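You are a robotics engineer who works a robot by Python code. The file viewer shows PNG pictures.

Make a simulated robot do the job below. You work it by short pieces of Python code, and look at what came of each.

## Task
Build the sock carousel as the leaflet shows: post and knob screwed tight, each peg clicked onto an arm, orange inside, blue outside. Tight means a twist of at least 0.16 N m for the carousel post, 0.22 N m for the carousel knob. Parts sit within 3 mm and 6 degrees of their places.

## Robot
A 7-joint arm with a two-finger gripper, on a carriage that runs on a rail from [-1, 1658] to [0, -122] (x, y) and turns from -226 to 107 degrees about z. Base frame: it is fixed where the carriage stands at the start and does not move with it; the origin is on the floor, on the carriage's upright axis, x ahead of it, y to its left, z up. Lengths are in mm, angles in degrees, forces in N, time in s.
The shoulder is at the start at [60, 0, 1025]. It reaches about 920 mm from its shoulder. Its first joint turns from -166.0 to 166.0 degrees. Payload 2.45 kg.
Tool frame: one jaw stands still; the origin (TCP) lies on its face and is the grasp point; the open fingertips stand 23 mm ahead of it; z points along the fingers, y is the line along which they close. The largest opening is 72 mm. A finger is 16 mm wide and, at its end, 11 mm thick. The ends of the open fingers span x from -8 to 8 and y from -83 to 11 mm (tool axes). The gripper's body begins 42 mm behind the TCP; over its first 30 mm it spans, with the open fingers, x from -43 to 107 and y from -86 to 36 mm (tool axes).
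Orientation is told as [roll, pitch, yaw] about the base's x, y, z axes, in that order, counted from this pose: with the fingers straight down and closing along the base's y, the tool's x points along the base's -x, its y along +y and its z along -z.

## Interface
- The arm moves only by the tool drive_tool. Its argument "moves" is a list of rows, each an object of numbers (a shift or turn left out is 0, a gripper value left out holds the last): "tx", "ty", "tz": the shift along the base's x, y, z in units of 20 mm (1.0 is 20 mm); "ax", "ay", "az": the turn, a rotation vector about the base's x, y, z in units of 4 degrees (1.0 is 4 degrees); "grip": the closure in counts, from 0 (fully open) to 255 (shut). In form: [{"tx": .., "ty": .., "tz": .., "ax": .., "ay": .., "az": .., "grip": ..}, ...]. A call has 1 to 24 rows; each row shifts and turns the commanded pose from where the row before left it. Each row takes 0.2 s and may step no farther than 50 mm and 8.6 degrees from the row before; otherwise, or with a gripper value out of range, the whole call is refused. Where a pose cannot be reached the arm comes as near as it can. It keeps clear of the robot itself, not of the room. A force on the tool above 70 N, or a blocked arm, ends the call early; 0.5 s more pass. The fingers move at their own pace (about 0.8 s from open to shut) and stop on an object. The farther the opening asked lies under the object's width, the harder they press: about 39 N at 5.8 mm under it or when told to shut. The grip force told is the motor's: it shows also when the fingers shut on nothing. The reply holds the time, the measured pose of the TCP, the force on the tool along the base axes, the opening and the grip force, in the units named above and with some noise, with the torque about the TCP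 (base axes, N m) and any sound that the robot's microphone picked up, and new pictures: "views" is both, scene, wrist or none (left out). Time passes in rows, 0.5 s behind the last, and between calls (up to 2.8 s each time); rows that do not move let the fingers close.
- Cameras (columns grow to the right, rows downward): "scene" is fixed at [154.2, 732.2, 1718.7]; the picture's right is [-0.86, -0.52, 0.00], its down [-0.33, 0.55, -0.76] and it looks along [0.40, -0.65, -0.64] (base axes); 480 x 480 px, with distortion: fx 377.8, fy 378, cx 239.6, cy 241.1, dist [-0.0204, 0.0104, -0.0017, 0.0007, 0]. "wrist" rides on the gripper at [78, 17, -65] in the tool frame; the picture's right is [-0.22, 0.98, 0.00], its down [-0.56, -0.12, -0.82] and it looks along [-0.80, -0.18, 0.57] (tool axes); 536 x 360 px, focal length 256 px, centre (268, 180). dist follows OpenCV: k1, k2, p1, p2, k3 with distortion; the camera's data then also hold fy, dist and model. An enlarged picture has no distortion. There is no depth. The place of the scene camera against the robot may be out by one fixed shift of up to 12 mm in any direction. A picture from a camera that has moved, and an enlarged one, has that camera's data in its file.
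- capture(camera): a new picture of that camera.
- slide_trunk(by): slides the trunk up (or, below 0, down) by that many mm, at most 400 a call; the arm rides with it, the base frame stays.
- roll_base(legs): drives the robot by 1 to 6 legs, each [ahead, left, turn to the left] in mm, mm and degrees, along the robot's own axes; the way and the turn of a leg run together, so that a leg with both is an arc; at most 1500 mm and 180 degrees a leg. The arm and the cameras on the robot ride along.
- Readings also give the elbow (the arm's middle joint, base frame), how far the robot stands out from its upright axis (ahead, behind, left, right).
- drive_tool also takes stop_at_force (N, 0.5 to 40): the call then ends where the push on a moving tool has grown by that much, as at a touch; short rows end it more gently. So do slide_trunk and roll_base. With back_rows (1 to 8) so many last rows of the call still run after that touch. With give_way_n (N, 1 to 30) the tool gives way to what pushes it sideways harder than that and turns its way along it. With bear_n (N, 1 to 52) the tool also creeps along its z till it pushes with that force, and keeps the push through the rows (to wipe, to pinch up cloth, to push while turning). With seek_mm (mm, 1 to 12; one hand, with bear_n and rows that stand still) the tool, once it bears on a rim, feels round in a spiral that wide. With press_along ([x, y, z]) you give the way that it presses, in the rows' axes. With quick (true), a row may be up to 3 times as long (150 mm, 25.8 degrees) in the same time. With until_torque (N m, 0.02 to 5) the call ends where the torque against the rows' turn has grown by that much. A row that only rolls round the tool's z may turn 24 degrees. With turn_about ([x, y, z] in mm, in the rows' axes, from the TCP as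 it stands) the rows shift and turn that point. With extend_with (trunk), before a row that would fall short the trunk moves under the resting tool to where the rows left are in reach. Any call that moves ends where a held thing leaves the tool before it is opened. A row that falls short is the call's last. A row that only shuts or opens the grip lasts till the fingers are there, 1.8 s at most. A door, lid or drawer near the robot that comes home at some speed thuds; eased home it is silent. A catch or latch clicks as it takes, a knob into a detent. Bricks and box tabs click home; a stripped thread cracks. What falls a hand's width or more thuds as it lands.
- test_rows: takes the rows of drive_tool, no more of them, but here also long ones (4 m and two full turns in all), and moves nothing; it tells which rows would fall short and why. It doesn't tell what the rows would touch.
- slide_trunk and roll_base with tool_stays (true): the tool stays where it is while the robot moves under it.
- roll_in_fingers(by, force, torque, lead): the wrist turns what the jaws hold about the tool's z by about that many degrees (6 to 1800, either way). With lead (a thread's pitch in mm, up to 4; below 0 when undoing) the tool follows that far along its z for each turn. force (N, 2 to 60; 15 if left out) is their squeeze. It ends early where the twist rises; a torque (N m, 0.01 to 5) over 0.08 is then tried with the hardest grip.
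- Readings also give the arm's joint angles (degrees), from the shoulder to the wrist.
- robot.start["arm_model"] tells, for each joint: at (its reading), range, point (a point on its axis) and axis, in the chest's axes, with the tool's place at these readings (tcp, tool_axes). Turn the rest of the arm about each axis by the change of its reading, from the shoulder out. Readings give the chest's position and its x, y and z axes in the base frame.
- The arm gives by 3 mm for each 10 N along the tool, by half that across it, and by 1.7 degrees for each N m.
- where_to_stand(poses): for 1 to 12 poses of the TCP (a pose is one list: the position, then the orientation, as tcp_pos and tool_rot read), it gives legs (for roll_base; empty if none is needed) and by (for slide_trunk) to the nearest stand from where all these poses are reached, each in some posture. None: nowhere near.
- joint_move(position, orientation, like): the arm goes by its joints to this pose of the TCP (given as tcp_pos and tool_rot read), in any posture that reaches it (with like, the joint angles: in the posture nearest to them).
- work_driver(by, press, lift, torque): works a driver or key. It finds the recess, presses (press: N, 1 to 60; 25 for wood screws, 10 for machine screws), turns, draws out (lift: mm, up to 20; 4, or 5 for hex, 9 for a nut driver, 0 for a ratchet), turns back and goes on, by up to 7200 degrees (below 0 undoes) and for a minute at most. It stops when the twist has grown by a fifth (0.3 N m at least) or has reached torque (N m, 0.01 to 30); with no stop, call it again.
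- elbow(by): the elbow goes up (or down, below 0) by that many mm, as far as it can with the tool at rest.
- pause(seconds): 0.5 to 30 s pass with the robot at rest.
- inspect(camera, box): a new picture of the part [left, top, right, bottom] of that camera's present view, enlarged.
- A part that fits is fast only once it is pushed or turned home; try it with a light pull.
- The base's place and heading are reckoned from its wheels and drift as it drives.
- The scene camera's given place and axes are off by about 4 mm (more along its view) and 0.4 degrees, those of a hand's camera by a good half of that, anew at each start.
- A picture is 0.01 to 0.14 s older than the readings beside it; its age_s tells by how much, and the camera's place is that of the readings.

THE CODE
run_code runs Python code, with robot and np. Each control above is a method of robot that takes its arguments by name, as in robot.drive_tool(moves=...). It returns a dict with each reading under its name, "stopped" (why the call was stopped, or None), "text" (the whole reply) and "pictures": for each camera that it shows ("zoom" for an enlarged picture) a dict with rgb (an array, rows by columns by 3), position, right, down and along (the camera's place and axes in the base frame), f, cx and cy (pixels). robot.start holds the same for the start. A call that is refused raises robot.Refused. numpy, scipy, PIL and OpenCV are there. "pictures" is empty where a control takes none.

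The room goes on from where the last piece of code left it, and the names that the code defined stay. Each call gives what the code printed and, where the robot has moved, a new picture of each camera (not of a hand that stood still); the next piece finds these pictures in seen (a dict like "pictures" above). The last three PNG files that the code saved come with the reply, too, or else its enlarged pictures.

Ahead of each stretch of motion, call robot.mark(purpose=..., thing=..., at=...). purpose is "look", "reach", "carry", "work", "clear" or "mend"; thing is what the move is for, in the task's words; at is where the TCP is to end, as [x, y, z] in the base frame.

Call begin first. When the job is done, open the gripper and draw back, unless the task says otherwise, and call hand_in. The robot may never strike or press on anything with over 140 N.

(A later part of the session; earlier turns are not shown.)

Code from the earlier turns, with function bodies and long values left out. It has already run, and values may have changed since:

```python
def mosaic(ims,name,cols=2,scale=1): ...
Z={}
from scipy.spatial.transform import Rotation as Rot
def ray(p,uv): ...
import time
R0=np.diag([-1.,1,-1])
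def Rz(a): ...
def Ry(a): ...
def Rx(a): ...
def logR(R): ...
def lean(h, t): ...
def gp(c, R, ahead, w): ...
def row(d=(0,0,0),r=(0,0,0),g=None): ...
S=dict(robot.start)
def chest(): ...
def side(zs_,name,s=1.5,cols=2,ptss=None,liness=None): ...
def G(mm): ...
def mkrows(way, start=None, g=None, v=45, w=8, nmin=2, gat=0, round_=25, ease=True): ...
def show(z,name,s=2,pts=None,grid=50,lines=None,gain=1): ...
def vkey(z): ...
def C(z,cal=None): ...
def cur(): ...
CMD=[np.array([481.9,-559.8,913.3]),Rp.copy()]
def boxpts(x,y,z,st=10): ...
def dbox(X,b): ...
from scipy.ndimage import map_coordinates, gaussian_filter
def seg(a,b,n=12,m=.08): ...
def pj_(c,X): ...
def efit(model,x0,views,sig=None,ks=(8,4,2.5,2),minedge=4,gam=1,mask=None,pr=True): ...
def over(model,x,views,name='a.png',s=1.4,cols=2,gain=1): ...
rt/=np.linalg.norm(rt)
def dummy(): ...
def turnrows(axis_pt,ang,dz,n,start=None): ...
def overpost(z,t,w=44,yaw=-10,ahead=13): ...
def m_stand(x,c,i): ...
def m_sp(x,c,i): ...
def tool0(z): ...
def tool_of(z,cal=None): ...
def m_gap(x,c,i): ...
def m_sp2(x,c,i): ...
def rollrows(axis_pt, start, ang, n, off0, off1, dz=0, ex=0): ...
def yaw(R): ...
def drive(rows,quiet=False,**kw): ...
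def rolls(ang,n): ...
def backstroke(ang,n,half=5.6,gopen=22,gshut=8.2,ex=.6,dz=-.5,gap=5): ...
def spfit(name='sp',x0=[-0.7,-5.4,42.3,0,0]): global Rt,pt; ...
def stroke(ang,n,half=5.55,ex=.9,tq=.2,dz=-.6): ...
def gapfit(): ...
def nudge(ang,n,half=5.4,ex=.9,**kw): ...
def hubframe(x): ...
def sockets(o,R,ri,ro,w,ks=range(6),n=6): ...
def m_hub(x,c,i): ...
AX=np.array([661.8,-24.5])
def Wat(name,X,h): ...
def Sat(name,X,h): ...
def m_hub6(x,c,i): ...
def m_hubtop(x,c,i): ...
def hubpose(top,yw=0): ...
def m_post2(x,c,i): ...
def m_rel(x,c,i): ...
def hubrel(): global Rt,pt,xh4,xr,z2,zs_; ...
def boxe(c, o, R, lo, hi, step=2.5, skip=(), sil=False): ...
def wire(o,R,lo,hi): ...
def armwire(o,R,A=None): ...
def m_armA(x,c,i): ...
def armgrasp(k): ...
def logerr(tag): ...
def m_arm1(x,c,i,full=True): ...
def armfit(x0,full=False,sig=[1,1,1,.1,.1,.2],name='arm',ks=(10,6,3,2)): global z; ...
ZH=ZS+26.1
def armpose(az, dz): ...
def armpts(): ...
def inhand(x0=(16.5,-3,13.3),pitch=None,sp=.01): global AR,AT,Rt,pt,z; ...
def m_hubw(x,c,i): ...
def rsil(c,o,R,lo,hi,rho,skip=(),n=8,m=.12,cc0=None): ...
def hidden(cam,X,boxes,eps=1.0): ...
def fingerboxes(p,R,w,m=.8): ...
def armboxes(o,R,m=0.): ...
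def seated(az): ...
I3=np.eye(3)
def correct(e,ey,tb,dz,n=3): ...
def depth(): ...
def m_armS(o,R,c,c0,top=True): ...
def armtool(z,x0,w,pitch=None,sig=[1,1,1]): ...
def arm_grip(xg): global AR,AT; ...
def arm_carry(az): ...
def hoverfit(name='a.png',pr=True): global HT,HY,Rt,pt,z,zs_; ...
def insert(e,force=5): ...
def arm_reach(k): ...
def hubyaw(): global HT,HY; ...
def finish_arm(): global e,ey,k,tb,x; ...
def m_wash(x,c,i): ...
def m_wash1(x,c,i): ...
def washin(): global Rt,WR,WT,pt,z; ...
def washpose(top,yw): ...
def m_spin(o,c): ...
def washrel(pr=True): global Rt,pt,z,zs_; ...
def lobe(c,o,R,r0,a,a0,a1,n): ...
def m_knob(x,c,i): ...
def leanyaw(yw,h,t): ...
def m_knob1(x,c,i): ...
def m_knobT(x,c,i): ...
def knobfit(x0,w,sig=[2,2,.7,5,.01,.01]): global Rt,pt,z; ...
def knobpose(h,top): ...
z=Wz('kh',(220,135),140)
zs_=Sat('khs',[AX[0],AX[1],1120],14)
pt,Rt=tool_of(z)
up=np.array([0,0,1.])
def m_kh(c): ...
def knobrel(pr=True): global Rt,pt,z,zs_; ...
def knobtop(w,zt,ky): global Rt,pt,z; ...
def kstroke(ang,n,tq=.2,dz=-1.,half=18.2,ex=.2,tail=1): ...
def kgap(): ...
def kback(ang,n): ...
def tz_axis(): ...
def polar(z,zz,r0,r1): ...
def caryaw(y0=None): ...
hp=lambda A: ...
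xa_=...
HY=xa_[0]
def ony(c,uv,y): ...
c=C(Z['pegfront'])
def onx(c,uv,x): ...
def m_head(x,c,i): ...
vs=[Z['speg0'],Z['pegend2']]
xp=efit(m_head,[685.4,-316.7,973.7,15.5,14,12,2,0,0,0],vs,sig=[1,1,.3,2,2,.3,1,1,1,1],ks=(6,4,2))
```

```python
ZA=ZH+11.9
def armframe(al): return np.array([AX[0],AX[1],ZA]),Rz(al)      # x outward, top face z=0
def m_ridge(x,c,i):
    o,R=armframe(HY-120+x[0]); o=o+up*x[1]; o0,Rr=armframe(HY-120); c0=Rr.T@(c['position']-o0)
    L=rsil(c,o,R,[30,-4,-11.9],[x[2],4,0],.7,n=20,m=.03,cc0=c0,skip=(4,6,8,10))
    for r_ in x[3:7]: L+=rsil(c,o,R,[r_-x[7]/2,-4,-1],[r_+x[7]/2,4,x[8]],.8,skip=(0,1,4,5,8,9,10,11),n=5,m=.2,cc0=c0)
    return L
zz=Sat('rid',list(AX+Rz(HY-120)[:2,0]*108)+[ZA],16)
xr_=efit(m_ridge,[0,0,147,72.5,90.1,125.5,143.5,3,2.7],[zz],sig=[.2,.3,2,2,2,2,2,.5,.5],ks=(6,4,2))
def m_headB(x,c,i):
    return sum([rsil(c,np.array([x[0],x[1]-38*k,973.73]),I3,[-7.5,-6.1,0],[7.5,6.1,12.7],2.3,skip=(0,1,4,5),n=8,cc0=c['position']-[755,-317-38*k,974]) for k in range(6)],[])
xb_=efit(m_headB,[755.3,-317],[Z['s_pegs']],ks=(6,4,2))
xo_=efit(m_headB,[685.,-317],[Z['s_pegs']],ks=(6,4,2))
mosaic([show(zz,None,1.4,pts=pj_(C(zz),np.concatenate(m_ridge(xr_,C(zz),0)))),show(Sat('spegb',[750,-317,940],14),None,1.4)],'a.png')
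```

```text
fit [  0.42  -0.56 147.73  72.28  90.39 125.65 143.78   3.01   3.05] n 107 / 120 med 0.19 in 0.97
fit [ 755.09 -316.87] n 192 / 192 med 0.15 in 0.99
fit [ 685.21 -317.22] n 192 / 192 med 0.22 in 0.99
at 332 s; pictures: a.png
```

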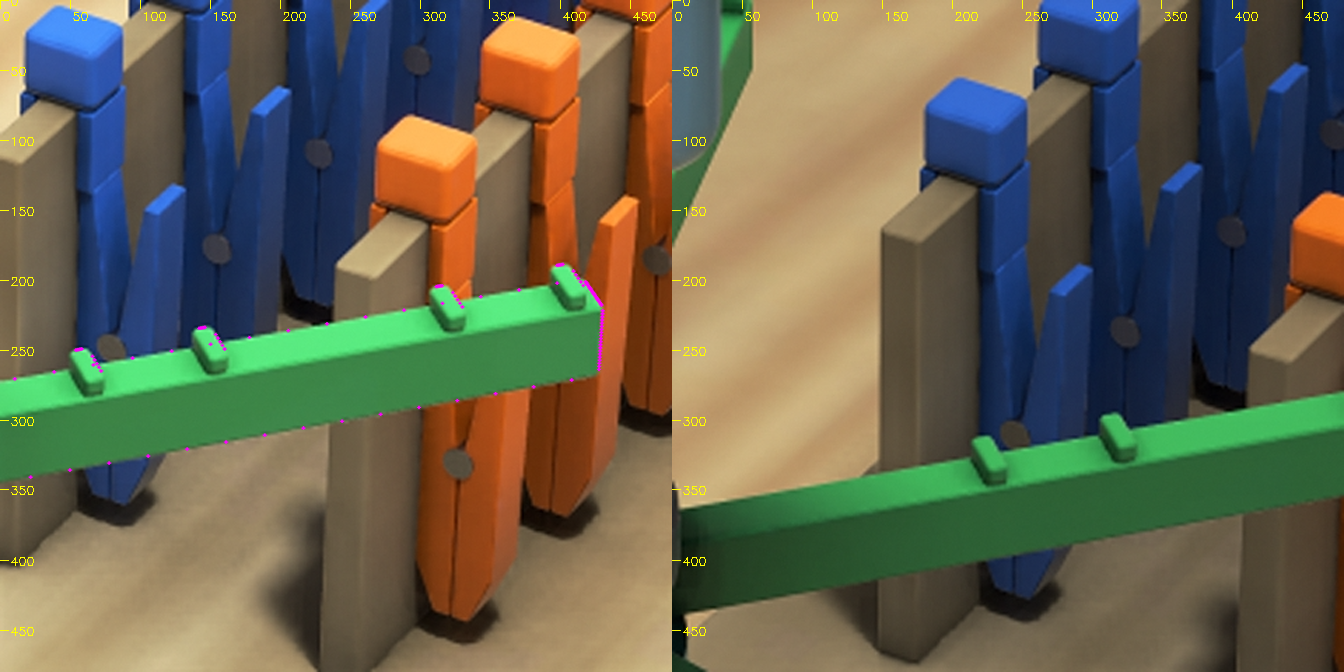

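```python
from scipy.optimize import minimize
ZA=1097.4; RID=[72.3,90.3,125.7,143.8]; RS={'o':81.3,'b':134.7}
RACK={'o':[np.array([685.1,-317.1-38*k,973.7]) for k in range(6)],'b':[np.array([755.1,-316.9-38*k,973.7]) for k in range(6)]}
ONRACK={'o':set(range(6)),'b':set(range(6))}; ONARM=[]   # (colour, arm number)
def slot(col,k,hy=None):
    al=(HY if hy is None else hy)+60*k; return np.array([AX[0],AX[1],ZA])+Rz(al)@[RS[col],0,0],Rz(al+90)
PEGB=[([-7.5,-6,0],[7.5,6,12.7]),([4.2,-6,-16],[7.5,6,0]),([-7.5,-6,-16],[-4.2,6,0]),([-20.5,-5,-79],[-4.2,5,-15])]
PEGP=np.concatenate([boxpts((a[0],b[0]),(a[1],b[1]),(a[2],b[2]),9) for a,b in PEGB])
CAMP=np.array([[x,y,z_] for x,z_ in [(108,-70),(97,-62),(86,-54),(78,-65),(70,-76),(92,-92),(55,-80)] for y in (2,20,38)],float)
def handpts(w):
    return np.r_[boxpts((-8,8),(0,11),(0,23),8),boxpts((-9,9),(0,17),(-42,0),14),boxpts((-8,8),(-w-11,-w),(0,23),8),boxpts((-9,9),(-w-17,-w),(-42,0),14),boxpts((-24,24),(-86,36),(-42,-42),16),boxpts((-45,-24),(-25,25),(-42,-42),16),CAMP]
def scene_boxes(skiparm=None):
    o=np.array([AX[0],AX[1],0.]); B=[(o,I3,[-13,-13,890],[13,13,1060]),(o,I3,[-26,-26,1060],[26,26,1106]),(o,Rz(45),[-26,-26,1060],[26,26,1106]),(o,I3,[-19,-19,1106],[19,19,1131]),(o,Rz(45),[-19,-19,1106],[19,19,1131])]
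    for k in range(6):
        if k!=skiparm: B.append((o+[0,0,ZA],Rz(HY+60*k),[13,-4,-12],[148,4,3]))
    for col,k in ONARM:
        p,R=slot(col,k); B+=[(p,R,[-7.5,-6,-16],[7.5,6,12.7]),(p,R,*PEGB[3])]
    for col in 'ob':
        x=RACK[col][0][0]; B.append((np.zeros(3),I3,[x-4,-528,880],[x+4,-296,973.7]))
        for k in ONRACK[col]: B.append((RACK[col][k],I3,[-20.5,-6,-79],[7.5,6,12.7]))
    return B
def mind(X,B):
    return min(dbox((X-o)@R,(lo,hi)) for o,R,lo,hi in B)
def shoulder():
    c,h=chest(); return c+Rz(h)@[60,0,0]
def wristd(p,R): return np.linalg.norm(p-R[:,2]*181.6-shoulder())
def grasp(kind,t):
    # tool pose in the peg's frame, and the gripped width
    if kind=='across': R=Rx(-t)@Rz(-90)@R0; return gp([0,0,6.3],R,16.5,14.6),R,15.
    R=lean(0,t) if kind=='top' else Ry(-t)@R0
    return gp([0,0,4.3+8*np.sin(np.radians(t))],R,23,11.6),R,12.
def polyline(Ps,n=36):
    Ps=np.array(Ps); s=np.r_[0,np.cumsum(np.linalg.norm(np.diff(Ps[:,:3],axis=0),axis=1)+3*np.abs(np.diff(Ps[:,3])))]
    return Ps,s
def plan_carry(col,j,k,kind,t,dy,seed=0):
    gt,gR,w=grasp(kind,t); o0=RACK[col][j]; o1,R1=slot(col,k); u=R1[:,0]
    A=[np.r_[o0,0],np.r_[o0+[0,0,22],0],np.r_[o0+[-12,0,45],0],np.r_[o0+[-22,0,100],0]]
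    E=[np.r_[o1-u*14+[0,0,32],dy],np.r_[o1-u*6+[0,0,26],dy]]
    ONRACK[col].discard(j); B=scene_boxes(); ONRACK[col].add(j); X0=np.r_[PEGP,handpts(w)@gR.T+gt]; sh=shoulder(); wv=gt-gR[:,2]*181.6
    def path(x): return A+[np.r_[x[0:3],dy*.45],np.r_[x[3:6],dy*.85],np.r_[x[6:9],dy]]+E
    def ev(x,n=7):
        Ps=np.array(path(x))[3:-1]; Q=np.concatenate([Ps[i]+(Ps[i+1]-Ps[i])*np.linspace(0,1,n,endpoint=False)[:,None] for i in range(len(Ps)-1)])
        Rs=Rot.from_euler('z',Q[:,3:],degrees=True).as_matrix(); X=(np.einsum('nij,mj->nmi',Rs,X0)+Q[:,None,:3])
        D=np.min([np.linalg.norm(np.maximum(0,np.maximum(np.array(lo)-(X-o)@R,(X-o)@R-np.array(hi))),axis=2).min(1) for o,R,lo,hi in B[:11]+B[11:][::1]],0)
        W=np.linalg.norm(Rs@wv+Q[:,:3]-sh,axis=1); return D,W,np.linalg.norm(np.diff(Ps[:,:3],axis=0),axis=1).sum(),Q
    def cost(x):
        D,W,L,Q=ev(x); need=np.r_[np.full(len(D)-6,18.),np.linspace(17,11,6)]
        return L+20*np.maximum(0,need-D).sum()+12*np.maximum(0,W-721).sum()
    al=HY+60*k; c=np.array([AX[0],AX[1],0]); best=None; rng=np.random.default_rng(seed)
    for r_,zz,rr in [(RS[col],1200,0),(65,1228,0),(190,1135,1)]:
        v3=c+Rz(al-25)@[min(r_,RS[col]) if not rr else RS[col]+15,0,0]+[0,0,1160 if not rr else 1135]; v2=c+Rz(al-32)@[r_,0,0]+[0,0,zz]
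        x=np.r_[(np.array([600,-230,1200]) if not rr else np.array([v2[0]-40,-260,1130])),v2,v3]; f=cost(x); sg=20
        for it in range(260):
            y=x+rng.normal(0,sg,9)*(rng.random(9)<.4); fy=cost(y)
            if fy<f: x,f=y,fy
            sg=max(3,sg*.992)
        if best is None or f<best[0]: best=(f,x)
    D,W,L,Q=ev(best[1],14); print(col,j,'->',k,kind,t,'turn',round(dy),'len',round(L),'clear',round(D[:-10].min()),'wrist',round(W.max()),'vias',best[1].round().astype(int).tolist())
    return path(best[1])
def toolway(Ps,gt,gR):
    out=[]
    for i,P_ in enumerate(Ps):
        if i and abs(P_[3]-Ps[i-1][3])>50:
            n=int(abs(P_[3]-Ps[i-1][3])//50)+1
            for s in range(1,n): Q=Ps[i-1]+(P_-Ps[i-1])*s/n; out.append((Q[:3]+Rz(Q[3])@gt,Rz(Q[3])@gR))
        out.append((P_[:3]+Rz(P_[3])@gt,Rz(P_[3])@gR))
    return out
def turnfor(k,kind):
    d=HY+60*k+90; y0={'across':-90,'top':-180,'low':0}[kind]; return (d+y0+235)%360-235-y0
print([round(turnfor(k,'across')) for k in range(6)],shoulder())
t0=time.time()
for col,j,k,kind,t in [('o',0,0,'across',12),('o',1,1,'across',10),('b',0,0,'across',18),('b',1,1,'across',17)]:
    gt,gR,w=grasp(kind,t); o1,R1=slot(col,k); print('  reach pick',round(wristd(RACK[col][j]+gt,gR)),'hover',round(wristd(o1+[0,0,24]+R1@gt,R1@gR)))
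for col,j,kind,t in [('o',4,'across',10),('o',5,'across',12),('o',5,'across',16),('b',2,'across',25),('b',2,'top',14),('b',3,'top',18),('b',4,'top',23),('b',5,'top',28)]:
    gt,gR,w=grasp(kind,t); print(col,j,kind,t,'pick',round(wristd(RACK[col][j]+gt,gR)),round(wristd(RACK[col][j]+gt+[0,0,22],gR)),'hover',[round(wristd(slot(col,k)[0]+[0,0,24]+slot(col,k)[1]@gt,slot(col,k)[1]@gR)) for k in range(6)])
Ps=plan_carry('o',0,0,'across',12,turnfor(0,'across')); print(time.time()-t0)
```

```text
[78, 138, 198, -102, -42, 18] [  52.4  -147.22 1106.9 ]
  reach pick 656 hover 695
  reach pick 667 hover 690
  reach pick 721 hover 723
  reach pick 728 hover 712
o 4 across 10 pick 705 707 hover [702, 690, 648, 615, 628, 672]
o 5 across 12 pick 718 720 hover [695, 685, 647, 620, 632, 670]
o 5 across 16 pick 712 714 hover [683, 673, 647, 631, 641, 667]
b 2 across 25 pick 730 732 hover [701, 689, 642, 606, 620, 668]
b 2 top 14 pick 704 706 hover [770, 796, 705, 566, 529, 645]
b 3 top 18 pick 705 708 hover [766, 802, 717, 572, 519, 632]
b 4 top 23 pick 706 709 hover [760, 810, 731, 579, 507, 616]
b 5 top 28 pick 710 712 hover [755, 817, 745, 586, 495, 599]
o 0 -> 0 across 12 turn 78 len 288 clear 18 wrist 693 vias [732, -188, 1110, 733, -184, 1111, 746, -128, 1125]
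17.16210103034973
at 332 s; pictures: none, as the robot has not moved
```

```python
def m_peg(o,R,c,c0,body=False):
    L=rsil(c,o,R,[-7.5,-6.1,0],[7.5,6.1,12.7],2.3,skip=(0,1,4,5),n=10,cc0=c0)
    L+=rsil(c,o,R,[4.2,-6,-16],[7.5,6,0],.5,skip=(2,3,6,7),n=10,cc0=c0)+rsil(c,o,R,[-7.5,-6,-16],[-4.2,6,0],.5,skip=(0,1,2,3,4,5,6,7),n=10,cc0=c0)
    return L
def pegboxes(o,R,m=0): return [(o,R,np.array(a)-m,np.array(b)+m) for a,b in PEGB]
def pegfit(o0,w,sig=[1.5,1.5,1],rack=True):
    global z,pt,Rt
    z=Wat('peg',o0,70); pt,Rt=tool_of(z); c0=C(z)['position']-o0; fb=fingerboxes(pt,Rt,w,1.5)[:5]; MK={}
    rb=[(o0,I3,[-4.5,-60,-90],[4.5,25,.5])] if rack else []
    def m(x,c,i): return m_peg(np.array(x),I3,c,c0)
    def mask(c,i,U,X): MK[0]=~(hidden(c['position'],X,fb,eps=0)|hidden(c['position'],X,rb+pegboxes(o0,I3,-.8)[:3],eps=1.5)); return MK[0]
    x=efit(m,o0,[z],sig=sig,ks=(16,10,5,2.5),gam=1.3,mask=mask,minedge=3)
    show(z,'a.png',1.3,pts=pj_(C(z),np.concatenate(m(x,C(z),0))[MK[0]]),gain=1.2,grid=0); return x
def peg_reach(col,j,kind,t,dy,first=None):
    gt,gR,w=grasp(kind,t); g_=RACK[col][j]+gt+gR[:,1]*5; p0,Ra=CMD[0].copy(),CMD[1].copy()
    # unwind the turn dy on the way back
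    way=[(p0+[-15,-15,8],Rz(-dy*.08)@Ra)] if first is None else first
    Rm=Rz(dy*.5)@gR
    pm=(p0+g_)/2; pm[2]=max(1160,p0[2]); pm[0]=min(pm[0],640)
    way+=[(pm,Rm),(g_+[-8,10,75],Rz(dy*.06)@gR),(g_+[0,0,27],gR)]
    big=abs(dy)>100; rows,ps=mkrows(way,start=CMD,round_=20,w=14 if big else 8.2)
    rows[2]['grip']=G(w+10); rows+=[row([0,0,-11]),row([0,0,-8]),row([0,0,-5.5]),row([0,0,-2.5]),row()]
    X=np.concatenate([handpts(w+10)@R.T+p for p,R in ps[:-2]]); dm=mind(X,scene_boxes()); wd=max(wristd(p,R) for p,R in ps); print('rows',len(rows),'clear',round(dm),'wrist',round(wd)); assert dm>6 and wd<731
    tx=robot.test_rows(moves=rows[:24])['text']; assert 'every row' in tx,tx
    robot.mark(purpose='reach',thing=('orange' if col=='o' else 'blue')+' peg',at=(g_-gR[:,1]*5).tolist())
    r=drive(rows,**(dict(quick=True) if big else {})); logerr('down')
    x=pegfit(RACK[col][j],w+10); d=x-(pt-gt); print('peg offset from ideal grasp',d); return d
Ra=CMD[1].copy()
robot.mark(purpose='clear',thing='carousel knob',at=(CMD[0]+[0,0,36]).tolist())
r=drive([row([0,0,3],[0,0,.6]),row([0,0,3]),row(g=G(50)),row(Ra[:,1]*5+[0,0,1]),row([0,0,10]),row([0,0,20])],quiet=True)
d=peg_reach('o',0,'across',12,yaw(CMD[1])+90)
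```

```text
rows 15 clear 23 wrist 669
t 337.3 p [696.8, -312.9, 996.8] rot [-0.2, -11.8, -89.7] F [0.3, -0.2, 0.0] T [-0.03, -0.04, 0.01] w 24.4 0.0 q [-34, 61, -39, 64, 6, 71, 43] joints allow a turn about the tool's z of: [190.0, -250.0]
   err down [-0.86 -0.09 -0.3   0.16  0.15  0.34]
fit [ 685.34 -317.45  973.86] n 38 / 100 med 0.4 in 0.71
peg offset from ideal grasp [-3.9  -0.26  0.46]
at 337 s; pictures: scene, wrist, a.png
```

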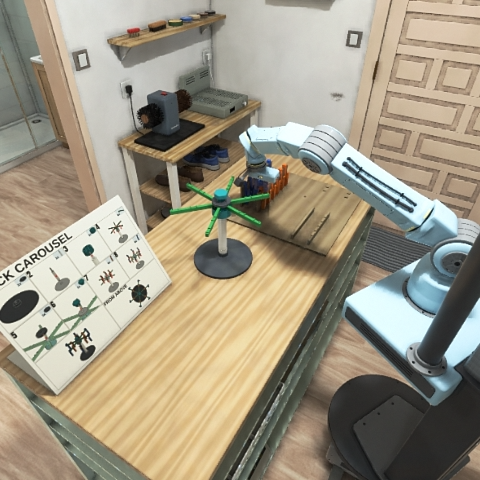

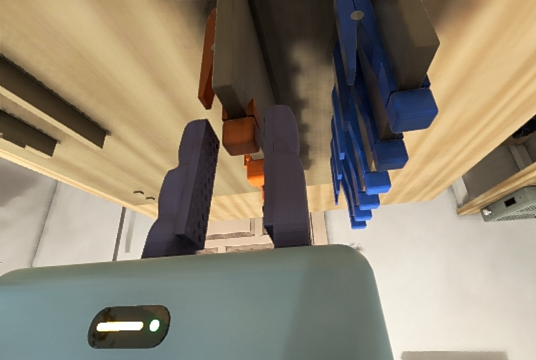

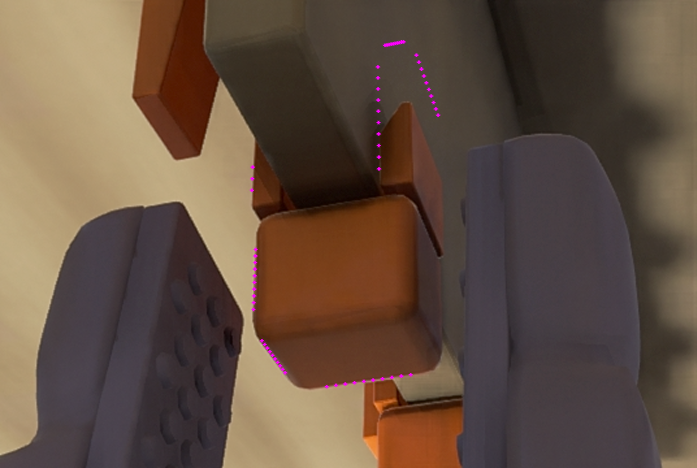

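```python
c=C(z); o_=np.array([685.34,-317.45,973.86])
for n,uv in dict(tip=(410,103),tip2=(400,103),ch=(381,136),top=(381,193),topo=(414,190),hb=(265,213),hb2=(410,196)).items(): print(n,ony(c,np.array(uv)/1.3,o_[1]+6)-o_)
def peg_grip(col,j,kind,t,d):
    global PT_,PR_,PW
    gt,gR,w=grasp(kind,t); PW=w; dt=gR.T@d; dt[1]+=(.5 if kind=='across' else .6); dd=gR@(dt*[.7,1,.7])
    r=drive([row(dd*.65,g=G(w+4)),row(dd*.35),row(g=255),row()])
    x=pegfit(RACK[col][j],w); PT_=Rt.T@(x-pt); PR_=Rt.T@I3
    # the flat pads set two of the peg's three turns
    yt=PR_.T@[0,1,0]; want=gR[:,1]; PR_=PR_@Rot.from_rotvec(np.cross(want,yt)).as_matrix()
    print('peg in tool',PT_,'ideal',-gR.T@gt); ONRACK[col].discard(j)
peg_grip('o',0,'across',12,d)
```

```text
tip [ 7.23  6.   -8.58]
tip2 [ 6.31  6.   -8.78]
ch [ 4.54  6.   -5.51]
top [4.48 6.   0.59]
topo [7.4  6.   0.86]
hb [-6.04  6.    0.64]
hb2 [7.03 6.   1.42]
t 338.4 p [692.5, -313.0, 996.5] rot [-0.3, -11.8, -89.7] F [-3.1, -0.7, 0.8] T [0.05, 0.11, -0.01] w 13.3 38.8 q [-34, 61, -39, 65, 6, 71, 43] mean force: [-3.66, 0.31, 0.65] | joints allow a turn about the tool's z of: [190.0, -250.0]
fit [ 686.12 -317.46  973.74] n 24 / 100 med 0.66 in 0.62
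peg in tool [ 0.5  -6.44 23.02] ideal [ 1.31 -7.3  22.66]
at 338 s; pictures: scene, wrist, a.png
```

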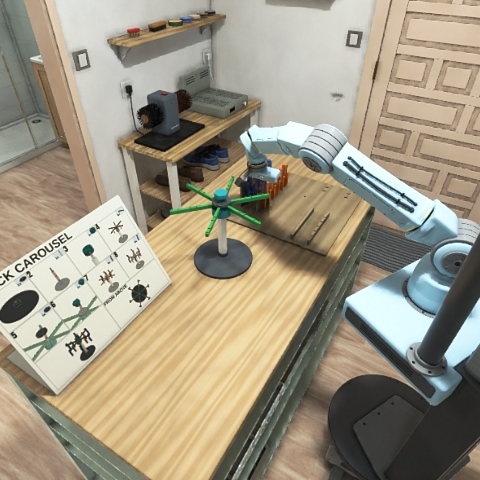

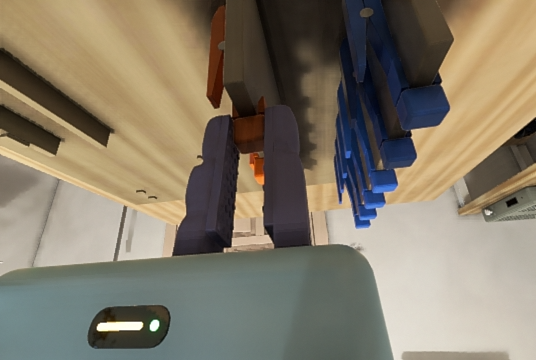

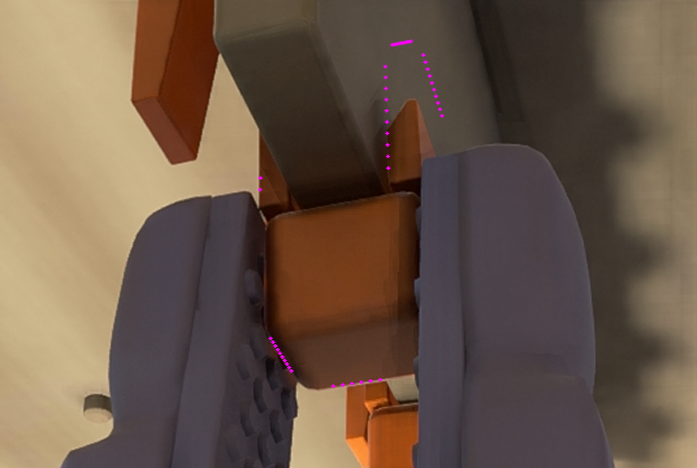

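```python
PEGB[1]=([4.2,-6,-8.7],[7.5,6,0])
def m_peg(o,R,c,c0):
    P_=lambda *v:o+R@np.array(v,float); sv=np.sign(c0[1])
    L=rsil(c,o,R,[-7.5,-6.1,0],[7.5,6.1,12.7],2.3,skip=(0,1,4,5),n=10,cc0=c0)
    if abs(c0[1])>.5*abs(c0[0]):
        L+=[l for l in rsil(c,o,R,[-5,-6.1,0],[5,6.1,12.7],2.3,skip=range(2,12),n=8,m=0,cc0=c0)]
        L+=[seg(P_(4.3,6*sv,-5.5),P_(6.2,6*sv,-8.7),5,.15)]
    L+=rsil(c,o,R,[4.2,-6,-5.5 if c0[0]>4 else -8.7],[7.5,6,0],.4,skip=range(8),n=6,cc0=c0)+rsil(c,o,R,[-7.5,-6,-16],[-4.2,6,0],.4,skip=range(8),n=10,cc0=c0)
    if c0[0]>7.5: L+=[seg(P_(7.4,-6,-8.7),P_(7.4,6,-8.7),8)]
    return L
def peg_carry(col,j,k,kind,t):
    dy=turnfor(k,kind); ONRACK[col].add(j); Ps=plan_carry(col,j,k,kind,t,dy); ONRACK[col].discard(j)
    gR=PR_.T; gt=-gR@PT_; o1,R1=slot(col,k); u=R1[:,0]
    Ps[-2]=np.r_[o1-u*14+[0,0,29],dy]; Ps[-1]=np.r_[o1-u*6+[0,0,21],dy]
    way=toolway(Ps,gt,gR); F=np.array(S.get('mean force',[0,0,0])); ease=np.r_[F[:2]*.15,0]
    p0=CMD[0]+ease; sh=p0-way[0][0]; rows=[row(ease+[0,0,2.5]),row([0,0,6])]; st=[p0+[0,0,8.5],CMD[1]]
    way=[(p+sh*(1 if i==0 else .5 if i==1 else 0),R) for i,(p,R) in enumerate(way[1:])]
    big=abs(dy)>100; r2,ps=mkrows(way,start=st,round_=10,w=15 if big else 8.3,v=48)
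    rows+=r2+[row(u*2.2+[0,0,-3.6]),row(u*1.2+[0,0,-2.2]),row(u*.6+[0,0,-1.2]),row()]
    X=np.concatenate([np.r_[PEGP@PR_.T+PT_,handpts(PW)]@R.T+p for p,R in ps[3:-2]]); print('rows',len(rows),'clear',round(mind(X,scene_boxes())),'wrist',round(max(wristd(p,R) for p,R in ps)))
    assert mind(X,scene_boxes())>5
    robot.mark(purpose='carry',thing=('orange' if col=='o' else 'blue')+' peg',at=(o1+Rz(dy)@gt).tolist())
    if len(rows)>24:
        r=drive(rows[:4],quiet=True); rows=rows[4:]
    r=drive(rows,**(dict(quick=True) if big else {})); logerr('hover')
def slotfit(col,k,pr=True,name='a.png'):
    global z,zs_,pt,Rt,HY
    p,R=cur(); op0=p+R@PT_; z=Wat('ph',op0-[0,0,8],125); zs_=Sat('phs',op0-[0,0,8],15); pt,Rt=tool_of(z); op0=pt+Rt@PT_; Rp_=Rt@PR_
    oa0,Ra0=armframe(HY+60*k); fb=fingerboxes(pt,Rt,PW-1,1.2); ob=[b for b in scene_boxes(skiparm=k)]; MK={};NP={}; rs=RS[col]
    own=[(oa0,Ra0,[13,-4,-12],[148,4,0])]
    def m(x,c,i):
        sh=(rt*x[7]+up*x[8])*i; oa=oa0+Ra0@[x[0],0,x[2]]+sh; Ra=Rz(x[3])@Ra0; oa=oa+Ra0@[0,x[1],0]+Ra0@[rs,0,0]-Ra@[rs,0,0]; c0=Ra0.T@(c['position']-oa0)
        L=rsil(c,oa,Ra,[max(32,rs-60),-4,-11.9],[147.7,4,0],.7,n=36,m=.02,cc0=c0,skip=(4,6,8,10))
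        for r_ in RID: L+=rsil(c,oa,Ra,[r_-1.5,-4,-1],[r_+1.5,4,3],.8,skip=(0,1,4,5,8,9,10,11),n=7,m=.15,cc0=c0)
        NP[i]=sum(len(l) for l in L)
        return L+m_peg(op0+Rt@x[4:7]+sh,Rp_,c,Rp_.T@(c['position']-op0))
    def mask(c,i,U,X):
        n=NP[i]; H=hidden(c['position'],X,fb[:None if i else 5],eps=0)|hidden(c['position'],X,[(o,R,np.array(a)-1.5,np.array(b)+1.5) for o,R,a,b in ob])
        H[:n]|=hidden(c['position'],X[:n],pegboxes(op0,Rp_,1.5),eps=0)
        H[n:]|=hidden(c['position'],X[n:],pegboxes(op0,Rp_,-.9)[:3],eps=1.5)|hidden(c['position'],X[n:],[(o,R,np.array(a)-1,np.array(b)+1) for o,R,a,b in own]+pegboxes(op0,Rp_,0)[3:],eps=1.5); MK[i]=~H; return ~H
    x=efit(m,[0]*9,[z,zs_],sig=[1,2,.7,.5,.4,.3,.4,1,1],ks=(12,7,4,2),gam=1.4,mask=mask,minedge=3,pr=pr)
    mosaic([show(v,None,1.25,pts=pj_(C(v),np.concatenate(m(x,C(v),i))[MK[i]]),gain=1.25,grid=0) for i,v in enumerate((z,zs_))],name)
    e=op0+Rt@x[4:7]-(oa0+Ra0@[x[0]+rs,x[1],x[2]]); el=Ra0.T@e; ey=(np.degrees(np.arctan2(Rp_[1,0],Rp_[0,0]))-(HY+60*k+90+x[3])+180)%360-180
    print('peg-slot radial/tang/up',el,'yaw err',round(ey,2),'tilt',logR(Ra0.T@Rp_@Rz(-90))[:2]); return el,ey,Ra0
peg_carry('o',0,0,'across',12); el,ey,Ra0=slotfit('o',0)
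```

```text
o 0 -> 0 across 12 turn 78 len 288 clear 18 wrist 691 vias [732, -188, 1110, 733, -184, 1111, 746, -128, 1125]
rows 21 clear 20 wrist 691
t 342.8 p [739.1, -36.3, 1134.3] rot [-0.2, -11.8, -11.6] F [0.5, -0.1, -0.8] T [0.02, -0.02, 0.0] w 13.3 38.3 q [-46, 51, -20, 52, -11, 81, -8] joints allow a turn about the tool's z of: [240.0, -180.0]
   err hover [ 0.58 -0.62  0.49 -0.13  0.02  0.09]
fit [ 1.5   1.05  0.65  0.12  0.07 -0.06  0.06  0.54  0.08] n 186 / 586 med 0.31 in 0.82
peg-slot radial/tang/up [-0.85 -3.65 13.78] yaw err -0.03 tilt [-0.13 -0.01]
at 343 s; pictures: scene, wrist, a.png
```

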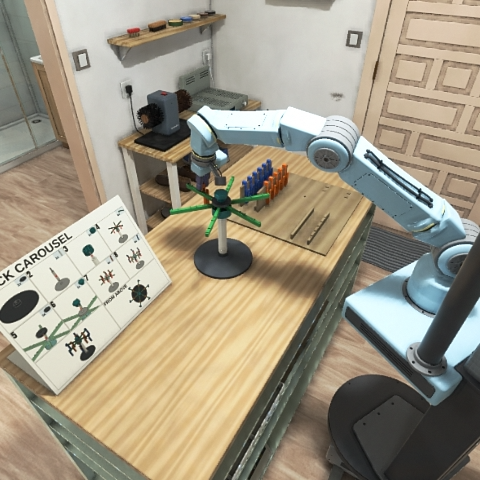

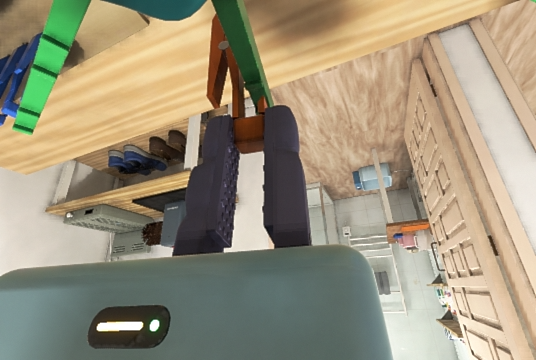

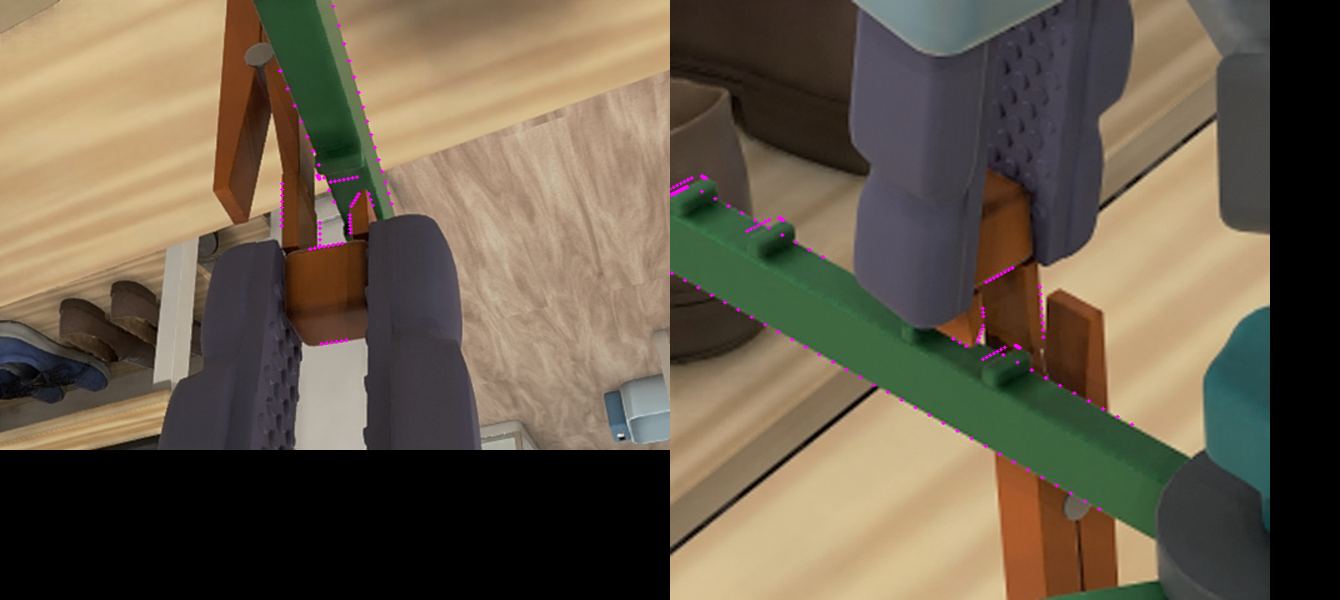

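```python
def chroma(z):
    o=dict(z); a=gaussian_filter(z['rgb'].astype(float),(.5,.5,0)); s=a.sum(2,keepdims=True); o['rgb']=np.clip(330*(a+5)/(s+15),0,255); return o
def slotfit(col,k,pr=True,name='a.png'):
    global z,zs_,pt,Rt,HY
    p,R=cur(); op0=p+R@PT_; z=Wat('ph',op0-[0,0,12],130); zs_=Sat('phs',op0-[0,0,10],22); pt,Rt=tool_of(z); op0=pt+Rt@PT_; Rp_=Rt@PR_
    oa0,Ra0=armframe(HY+60*k); fb=fingerboxes(pt,Rt,PW-1,1.2); ob=scene_boxes(skiparm=k); MK={};NP={}; rs=RS[col]
    ob=[b for n,b in enumerate(ob) if n not in (1,2)]; own=[(oa0,Ra0,[13,-4,-12],[148,4,0])]; hubb=[(oa0,Rz(a),[-26.5,-11,-38],[26.5,11,8]) for a in (0,45,90,135)]
    def m(x,c,i):
        sh=(rt*x[7]+up*x[8])*i; oa=oa0+Ra0@[x[0],0,x[2]]+sh; Ra=Rz(x[3])@Ra0; oa=oa+Ra0@[0,x[1],0]+Ra0@[rs,0,0]-Ra@[rs,0,0]; c0=Ra0.T@(c['position']-oa0)
        L=rsil(c,oa,Ra,[max(32,rs-60),-4,-11.9],[147.7,4,0],.7,n=36,m=.02,cc0=c0,skip=range(4,12))+rsil(c,oa,Ra,[32,-4,-11.9],[147.7,4,0],.7,n=12,m=.15,cc0=c0,skip=(0,1,2,3,4,6,8,10))
        for r_ in RID: L+=rsil(c,oa,Ra,[r_-1.5,-4,-1.5],[r_+1.5,4,3],.8,skip=(0,1,4,5),n=6,m=.1,cc0=c0)
        NP[i]=sum(len(l) for l in L)
        return L+m_peg(op0+Rt@x[4:7]+sh,Rp_,c,Rp_.T@(c['position']-op0))
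    def mask(c,i,U,X):
        n=NP[i]; H=hidden(c['position'],X,fb[:None if i else 5],eps=0)|hidden(c['position'],X,[(o,R,np.array(a)-1.5,np.array(b)+1.5) for o,R,a,b in ob+hubb])
        H[:n]|=hidden(c['position'],X[:n],pegboxes(op0,Rp_,1.5),eps=0)
        # ridge points that have the arm itself behind them show no colour edge
        far=c['position']+(X[:n]-c['position'])*1.5; H[:n]|=hidden(c['position'],far,[(oa0,Ra0,[13,-3.6,-11.5],[147,3.6,-.4])])
        H[n:]|=hidden(c['position'],X[n:],pegboxes(op0,Rp_,-.9)[:3],eps=1.5)|hidden(c['position'],X[n:],[(o,R,np.array(a)-1,np.array(b)+1) for o,R,a,b in own]+pegboxes(op0,Rp_,0)[3:],eps=1.5); MK[i]=~H; return ~H
    x=efit(m,[0]*9,[chroma(z),chroma(zs_)],sig=[.5,2,.4,.5,.4,.3,.4,1,1],ks=(10,6,3,2),gam=1,mask=mask,minedge=4,pr=pr)
    mosaic([show(v,None,1.25,pts=pj_(C(v),np.concatenate(m(x,C(v),i))[MK[i]]),gain=1.25,grid=0) for i,v in enumerate((z,zs_))],name)
    e=op0+Rt@x[4:7]-(oa0+Ra0@[x[0]+rs,x[1],x[2]]); el=Ra0.T@e; ey=(np.degrees(np.arctan2(Rp_[1,0],Rp_[0,0]))-(HY+60*k+90+x[3])+180)%360-180
    print('peg-slot radial/tang/up',el,'yaw err',round(ey,2),'tilt',logR(Ra0.T@Rp_@Rz(-90))[:2]); return el,ey,Ra0
el,ey,Ra0=slotfit('o',0)
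```

```text
fit [ 0.31  0.9   0.72  0.09 -0.1   0.    0.15  0.62 -0.22] n 209 / 570 med 0.39 in 0.86
peg-slot radial/tang/up [ 0.52 -3.43 13.67] yaw err 0.0 tilt [-0.13 -0.01]
at 343 s; pictures: a.png
```

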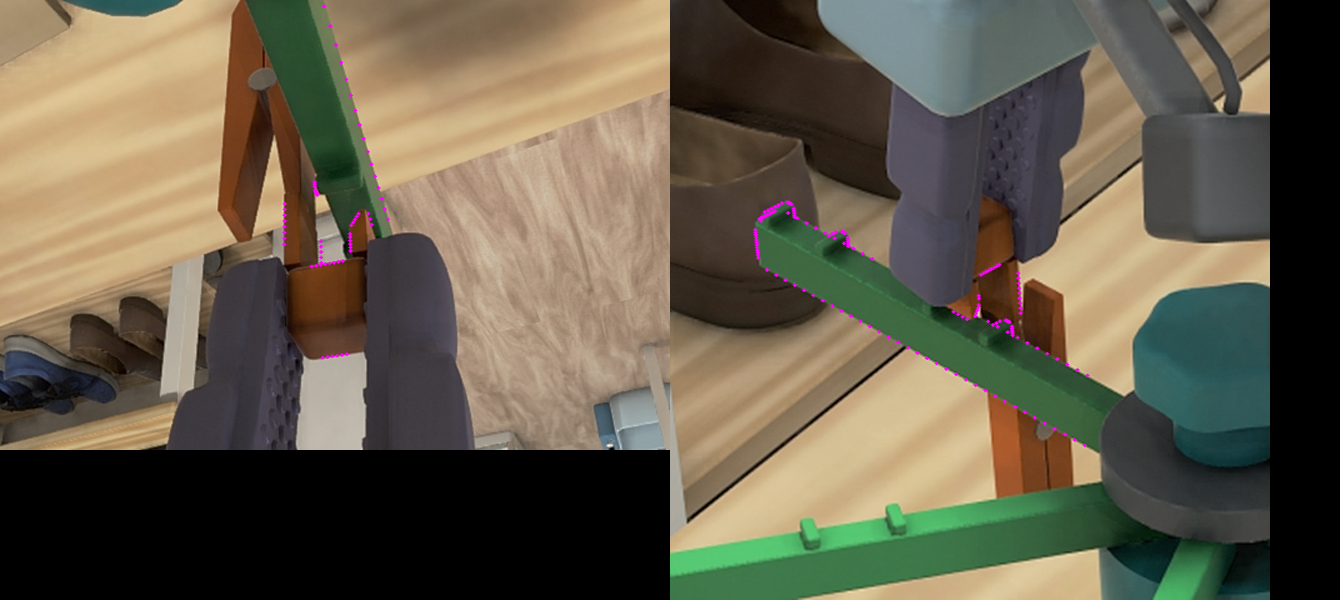

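```python
def pegcorr(el,ey,Ra0,h=11.,gain=1.):
    d=Ra0@np.array([-el[0]*gain,(-el[1]-.3)*gain,min(0,h-el[2])]); ey=ey if abs(ey)>.5 else 0
    return drive([row(d*s,[0,0,-ey*s]) for s in (.45,.35,.2)]+[row()],quiet=True)
r=pegcorr(el,ey,Ra0); el,ey,Ra0=slotfit('o',0); z0=cur()[0][2]
d=Ra0@np.array([-el[0],-el[1]-.1,0])
rows=[row(d*.7+[0,0,-1]),row(d*.3+[0,0,-1.5])]+[row([0,0,-1.5])]*9
r=drive(rows,stop_at_force=4); print('left',el[2]-(z0-cur()[0][2]))
el,ey,Ra0=slotfit('o',0)
```

```text
fit [ 0.38  1.11  1.56  0.04 -0.07 -0.19  0.09  0.81 -1.05] n 208 / 570 med 0.41 in 0.85
peg-slot radial/tang/up [-0.56 -0.95 10.49] yaw err 0.03 tilt [-0.09  0.02]
t 346.1 p [739.3, -32.6, 1120.6] rot [-0.1, -11.9, -11.7] F [0.6, -0.4, -0.4] T [0.06, -0.08, -0.01] w 13.3 38.9 q [-46, 51, -19, 53, -10, 78, -6] joints allow a turn about the tool's z of: [240.0, -180.0] | heard: snap | stopped in row 10: the force on the tool changed by as much as was asked; the commanded pose now lies on the row's line, as far along as the tool got
left -0.43770065243347744
fit [ 2.09  0.36 -0.31 -0.07 -0.04  0.14  0.08  0.9  -0.4 ] n 150 / 570 med 0.26 in 0.88
peg-slot radial/tang/up [-1.41  0.95  1.43] yaw err 0.08 tilt [-0.01 -0.06]
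at 346 s; pictures: scene, wrist, a.png
```

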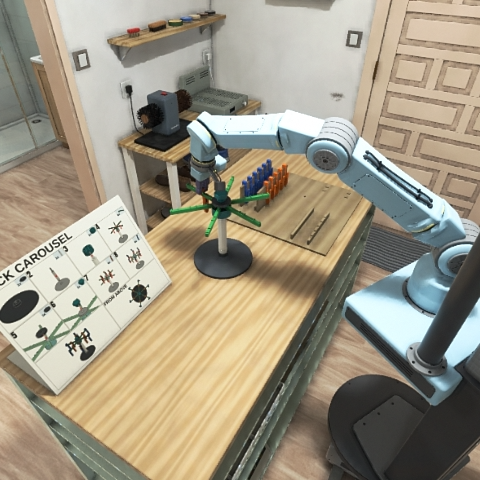

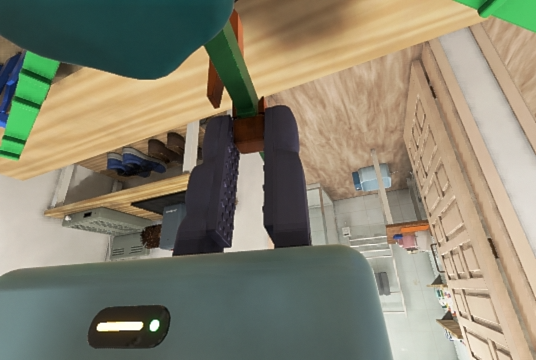

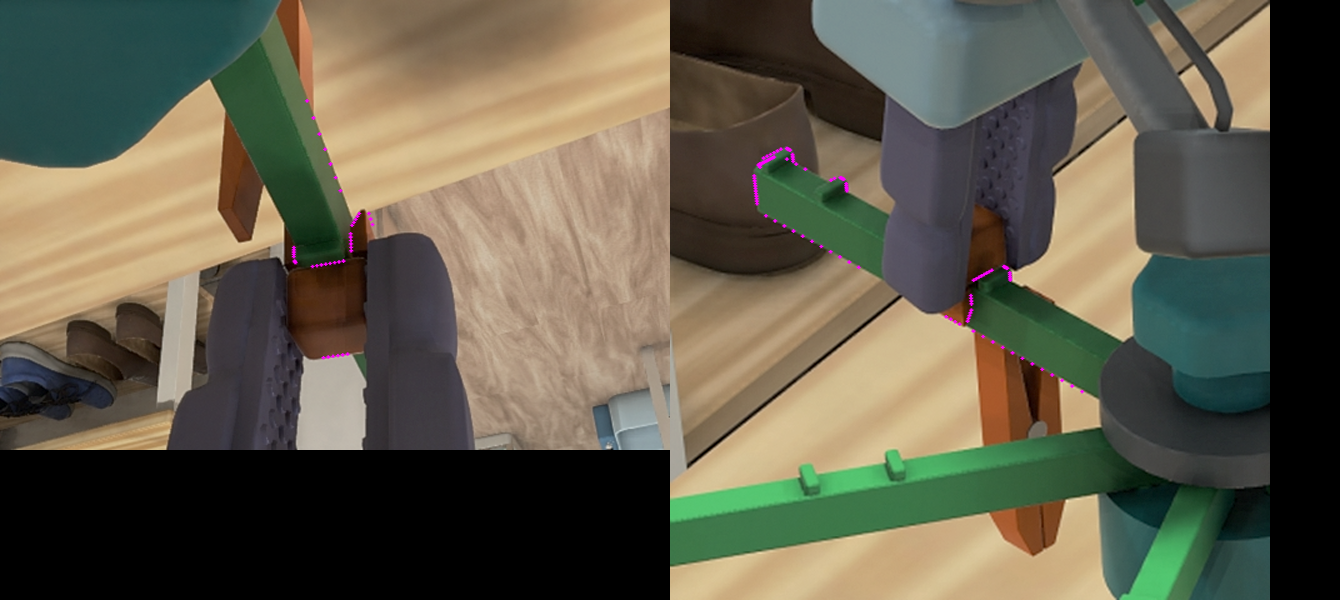

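```python
robot.mark(purpose='work',thing='orange peg',at=(CMD[0]+[0,0,1]).tolist())
z0=cur()[0][2]
r=drive([row([0,0,.7])]*5,stop_at_force=1.5); print(cur()[0][2]-z0)
el,ey,Ra0=slotfit('o',0)
```

```text
t 347.1 p [739.3, -32.6, 1120.6] rot [-0.1, -11.9, -11.7] F [-0.5, -0.2, -0.7] T [0.07, -0.11, 0.0] w 13.3 39.7 q [-46, 51, -19, 53, -10, 78, -6] joints allow a turn about the tool's z of: [240.0, -180.0] | stopped in row 2: the force on the tool changed by as much as was asked; the commanded pose now lies on the row's line, as far along as the tool got
0.0041247664169077325
fit [ 2.06  0.36 -0.3  -0.08 -0.03  0.14  0.07  0.88 -0.38] n 154 / 570 med 0.26 in 0.88
peg-slot radial/tang/up [-1.4   0.93  1.43] yaw err 0.09 tilt [-0.01 -0.06]
at 347 s; pictures: scene, wrist, a.png
```

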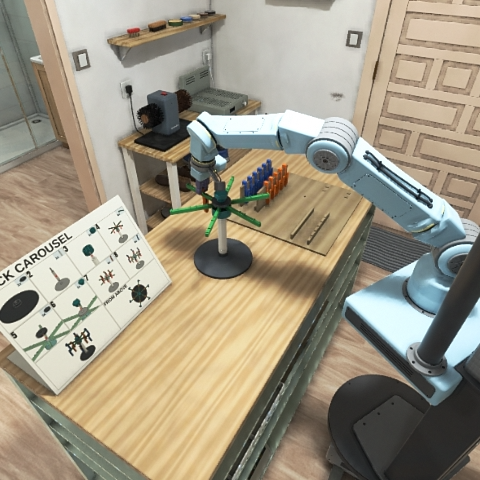

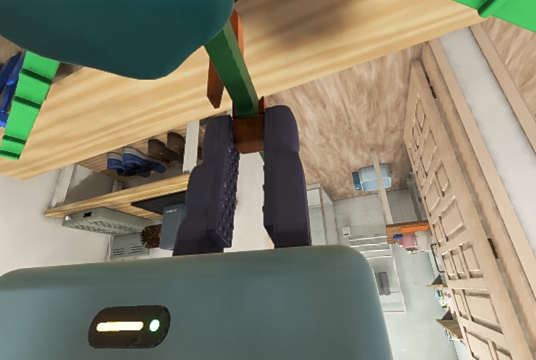

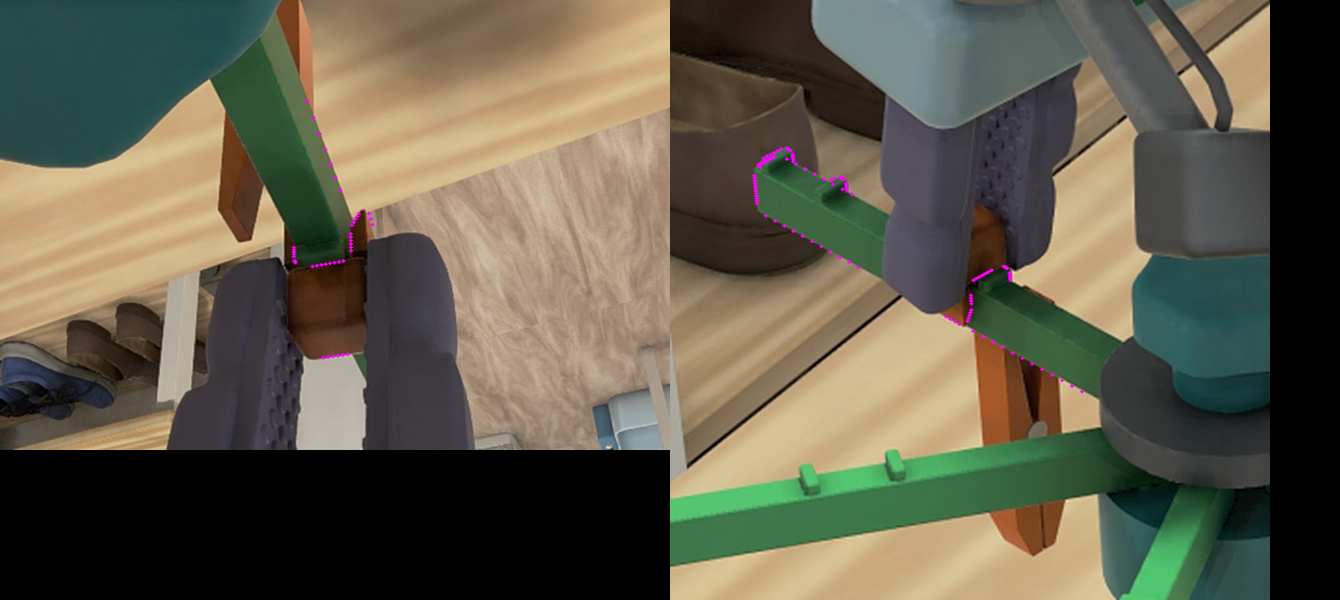

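```python
r=drive([row([0,0,1.2]),row(),row(),row()]); print(cur()[0][2]-z0)
```

```text
t 347.9 p [739.3, -32.3, 1124.4] rot [-0.2, -11.9, -11.6] F [0.4, -0.3, 0.5] T [-0.02, 0.02, -0.02] w 13.3 38.6 q [-46, 51, -19, 53, -10, 79, -7] mean force: [-0.84, 0.1, -1.36] | joints allow a turn about the tool's z of: [240.0, -180.0] | heard: pop
2.6437887273307297
at 348 s; pictures: scene, wrist
```

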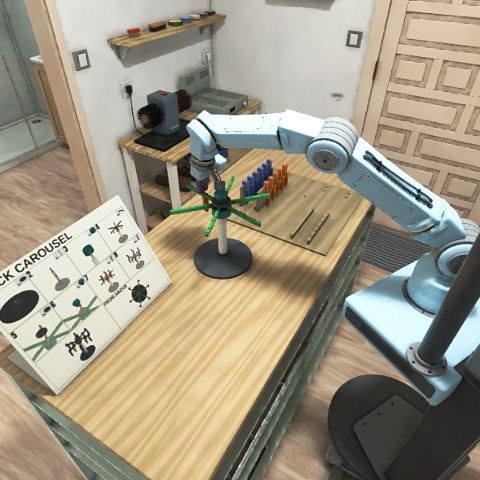

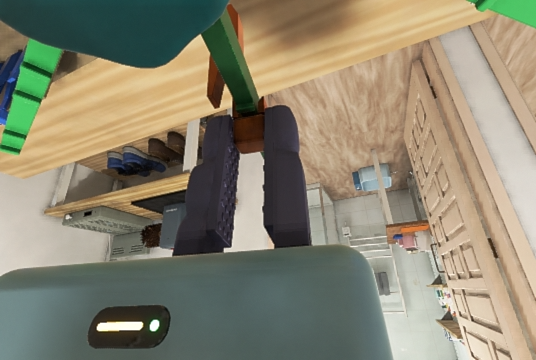

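```python
robot.mark(purpose='mend',thing='orange peg',at=(CMD[0]+[0,0,-3]).tolist())
r=drive([row([0,0,4]),row([0,0,4]),row()],quiet=True); el,ey,Ra0=slotfit('o',0)
def pegpress(el,Ra0,force=6):
    z0=cur()[0][2]; d=Ra0@np.array([-el[0],-el[1]-.1,0]); n=int(np.ceil((el[2]+4.5-2.5)/1.5))
    rows=[row(d*.7+[0,0,-1]),row(d*.3+[0,0,-1.5])]+[row([0,0,-1.5])]*n
    r=drive(rows,stop_at_force=force); print('left',round(el[2]-(z0-cur()[0][2]),2),'heard',r.get('heard')); return r
r=pegpress(el,Ra0)
```

```text
fit [ 1.78  0.74 -0.03  0.16 -0.79 -0.35  0.83  1.45 -0.28] n 199 / 570 med 0.44 in 0.89
peg-slot radial/tang/up [-0.12  0.18 10.4 ] yaw err -0.17 tilt [-0.1   0.04]
t 351.4 p [738.2, -31.7, 1121.9] rot [0.0, -11.8, -11.7] F [-3.9, -0.7, -0.4] T [0.06, -0.06, 0.01] w 13.3 39.0 q [-46, 51, -19, 53, -10, 78, -6] joints allow a turn about the tool's z of: [240.0, -180.0] | heard: snap | stopped in row 11: the force on the tool changed by as much as was asked; the commanded pose now lies on the row's line, as far along as the tool got
left 0.79 heard snap
at 351 s; pictures: scene, wrist, a.png
```

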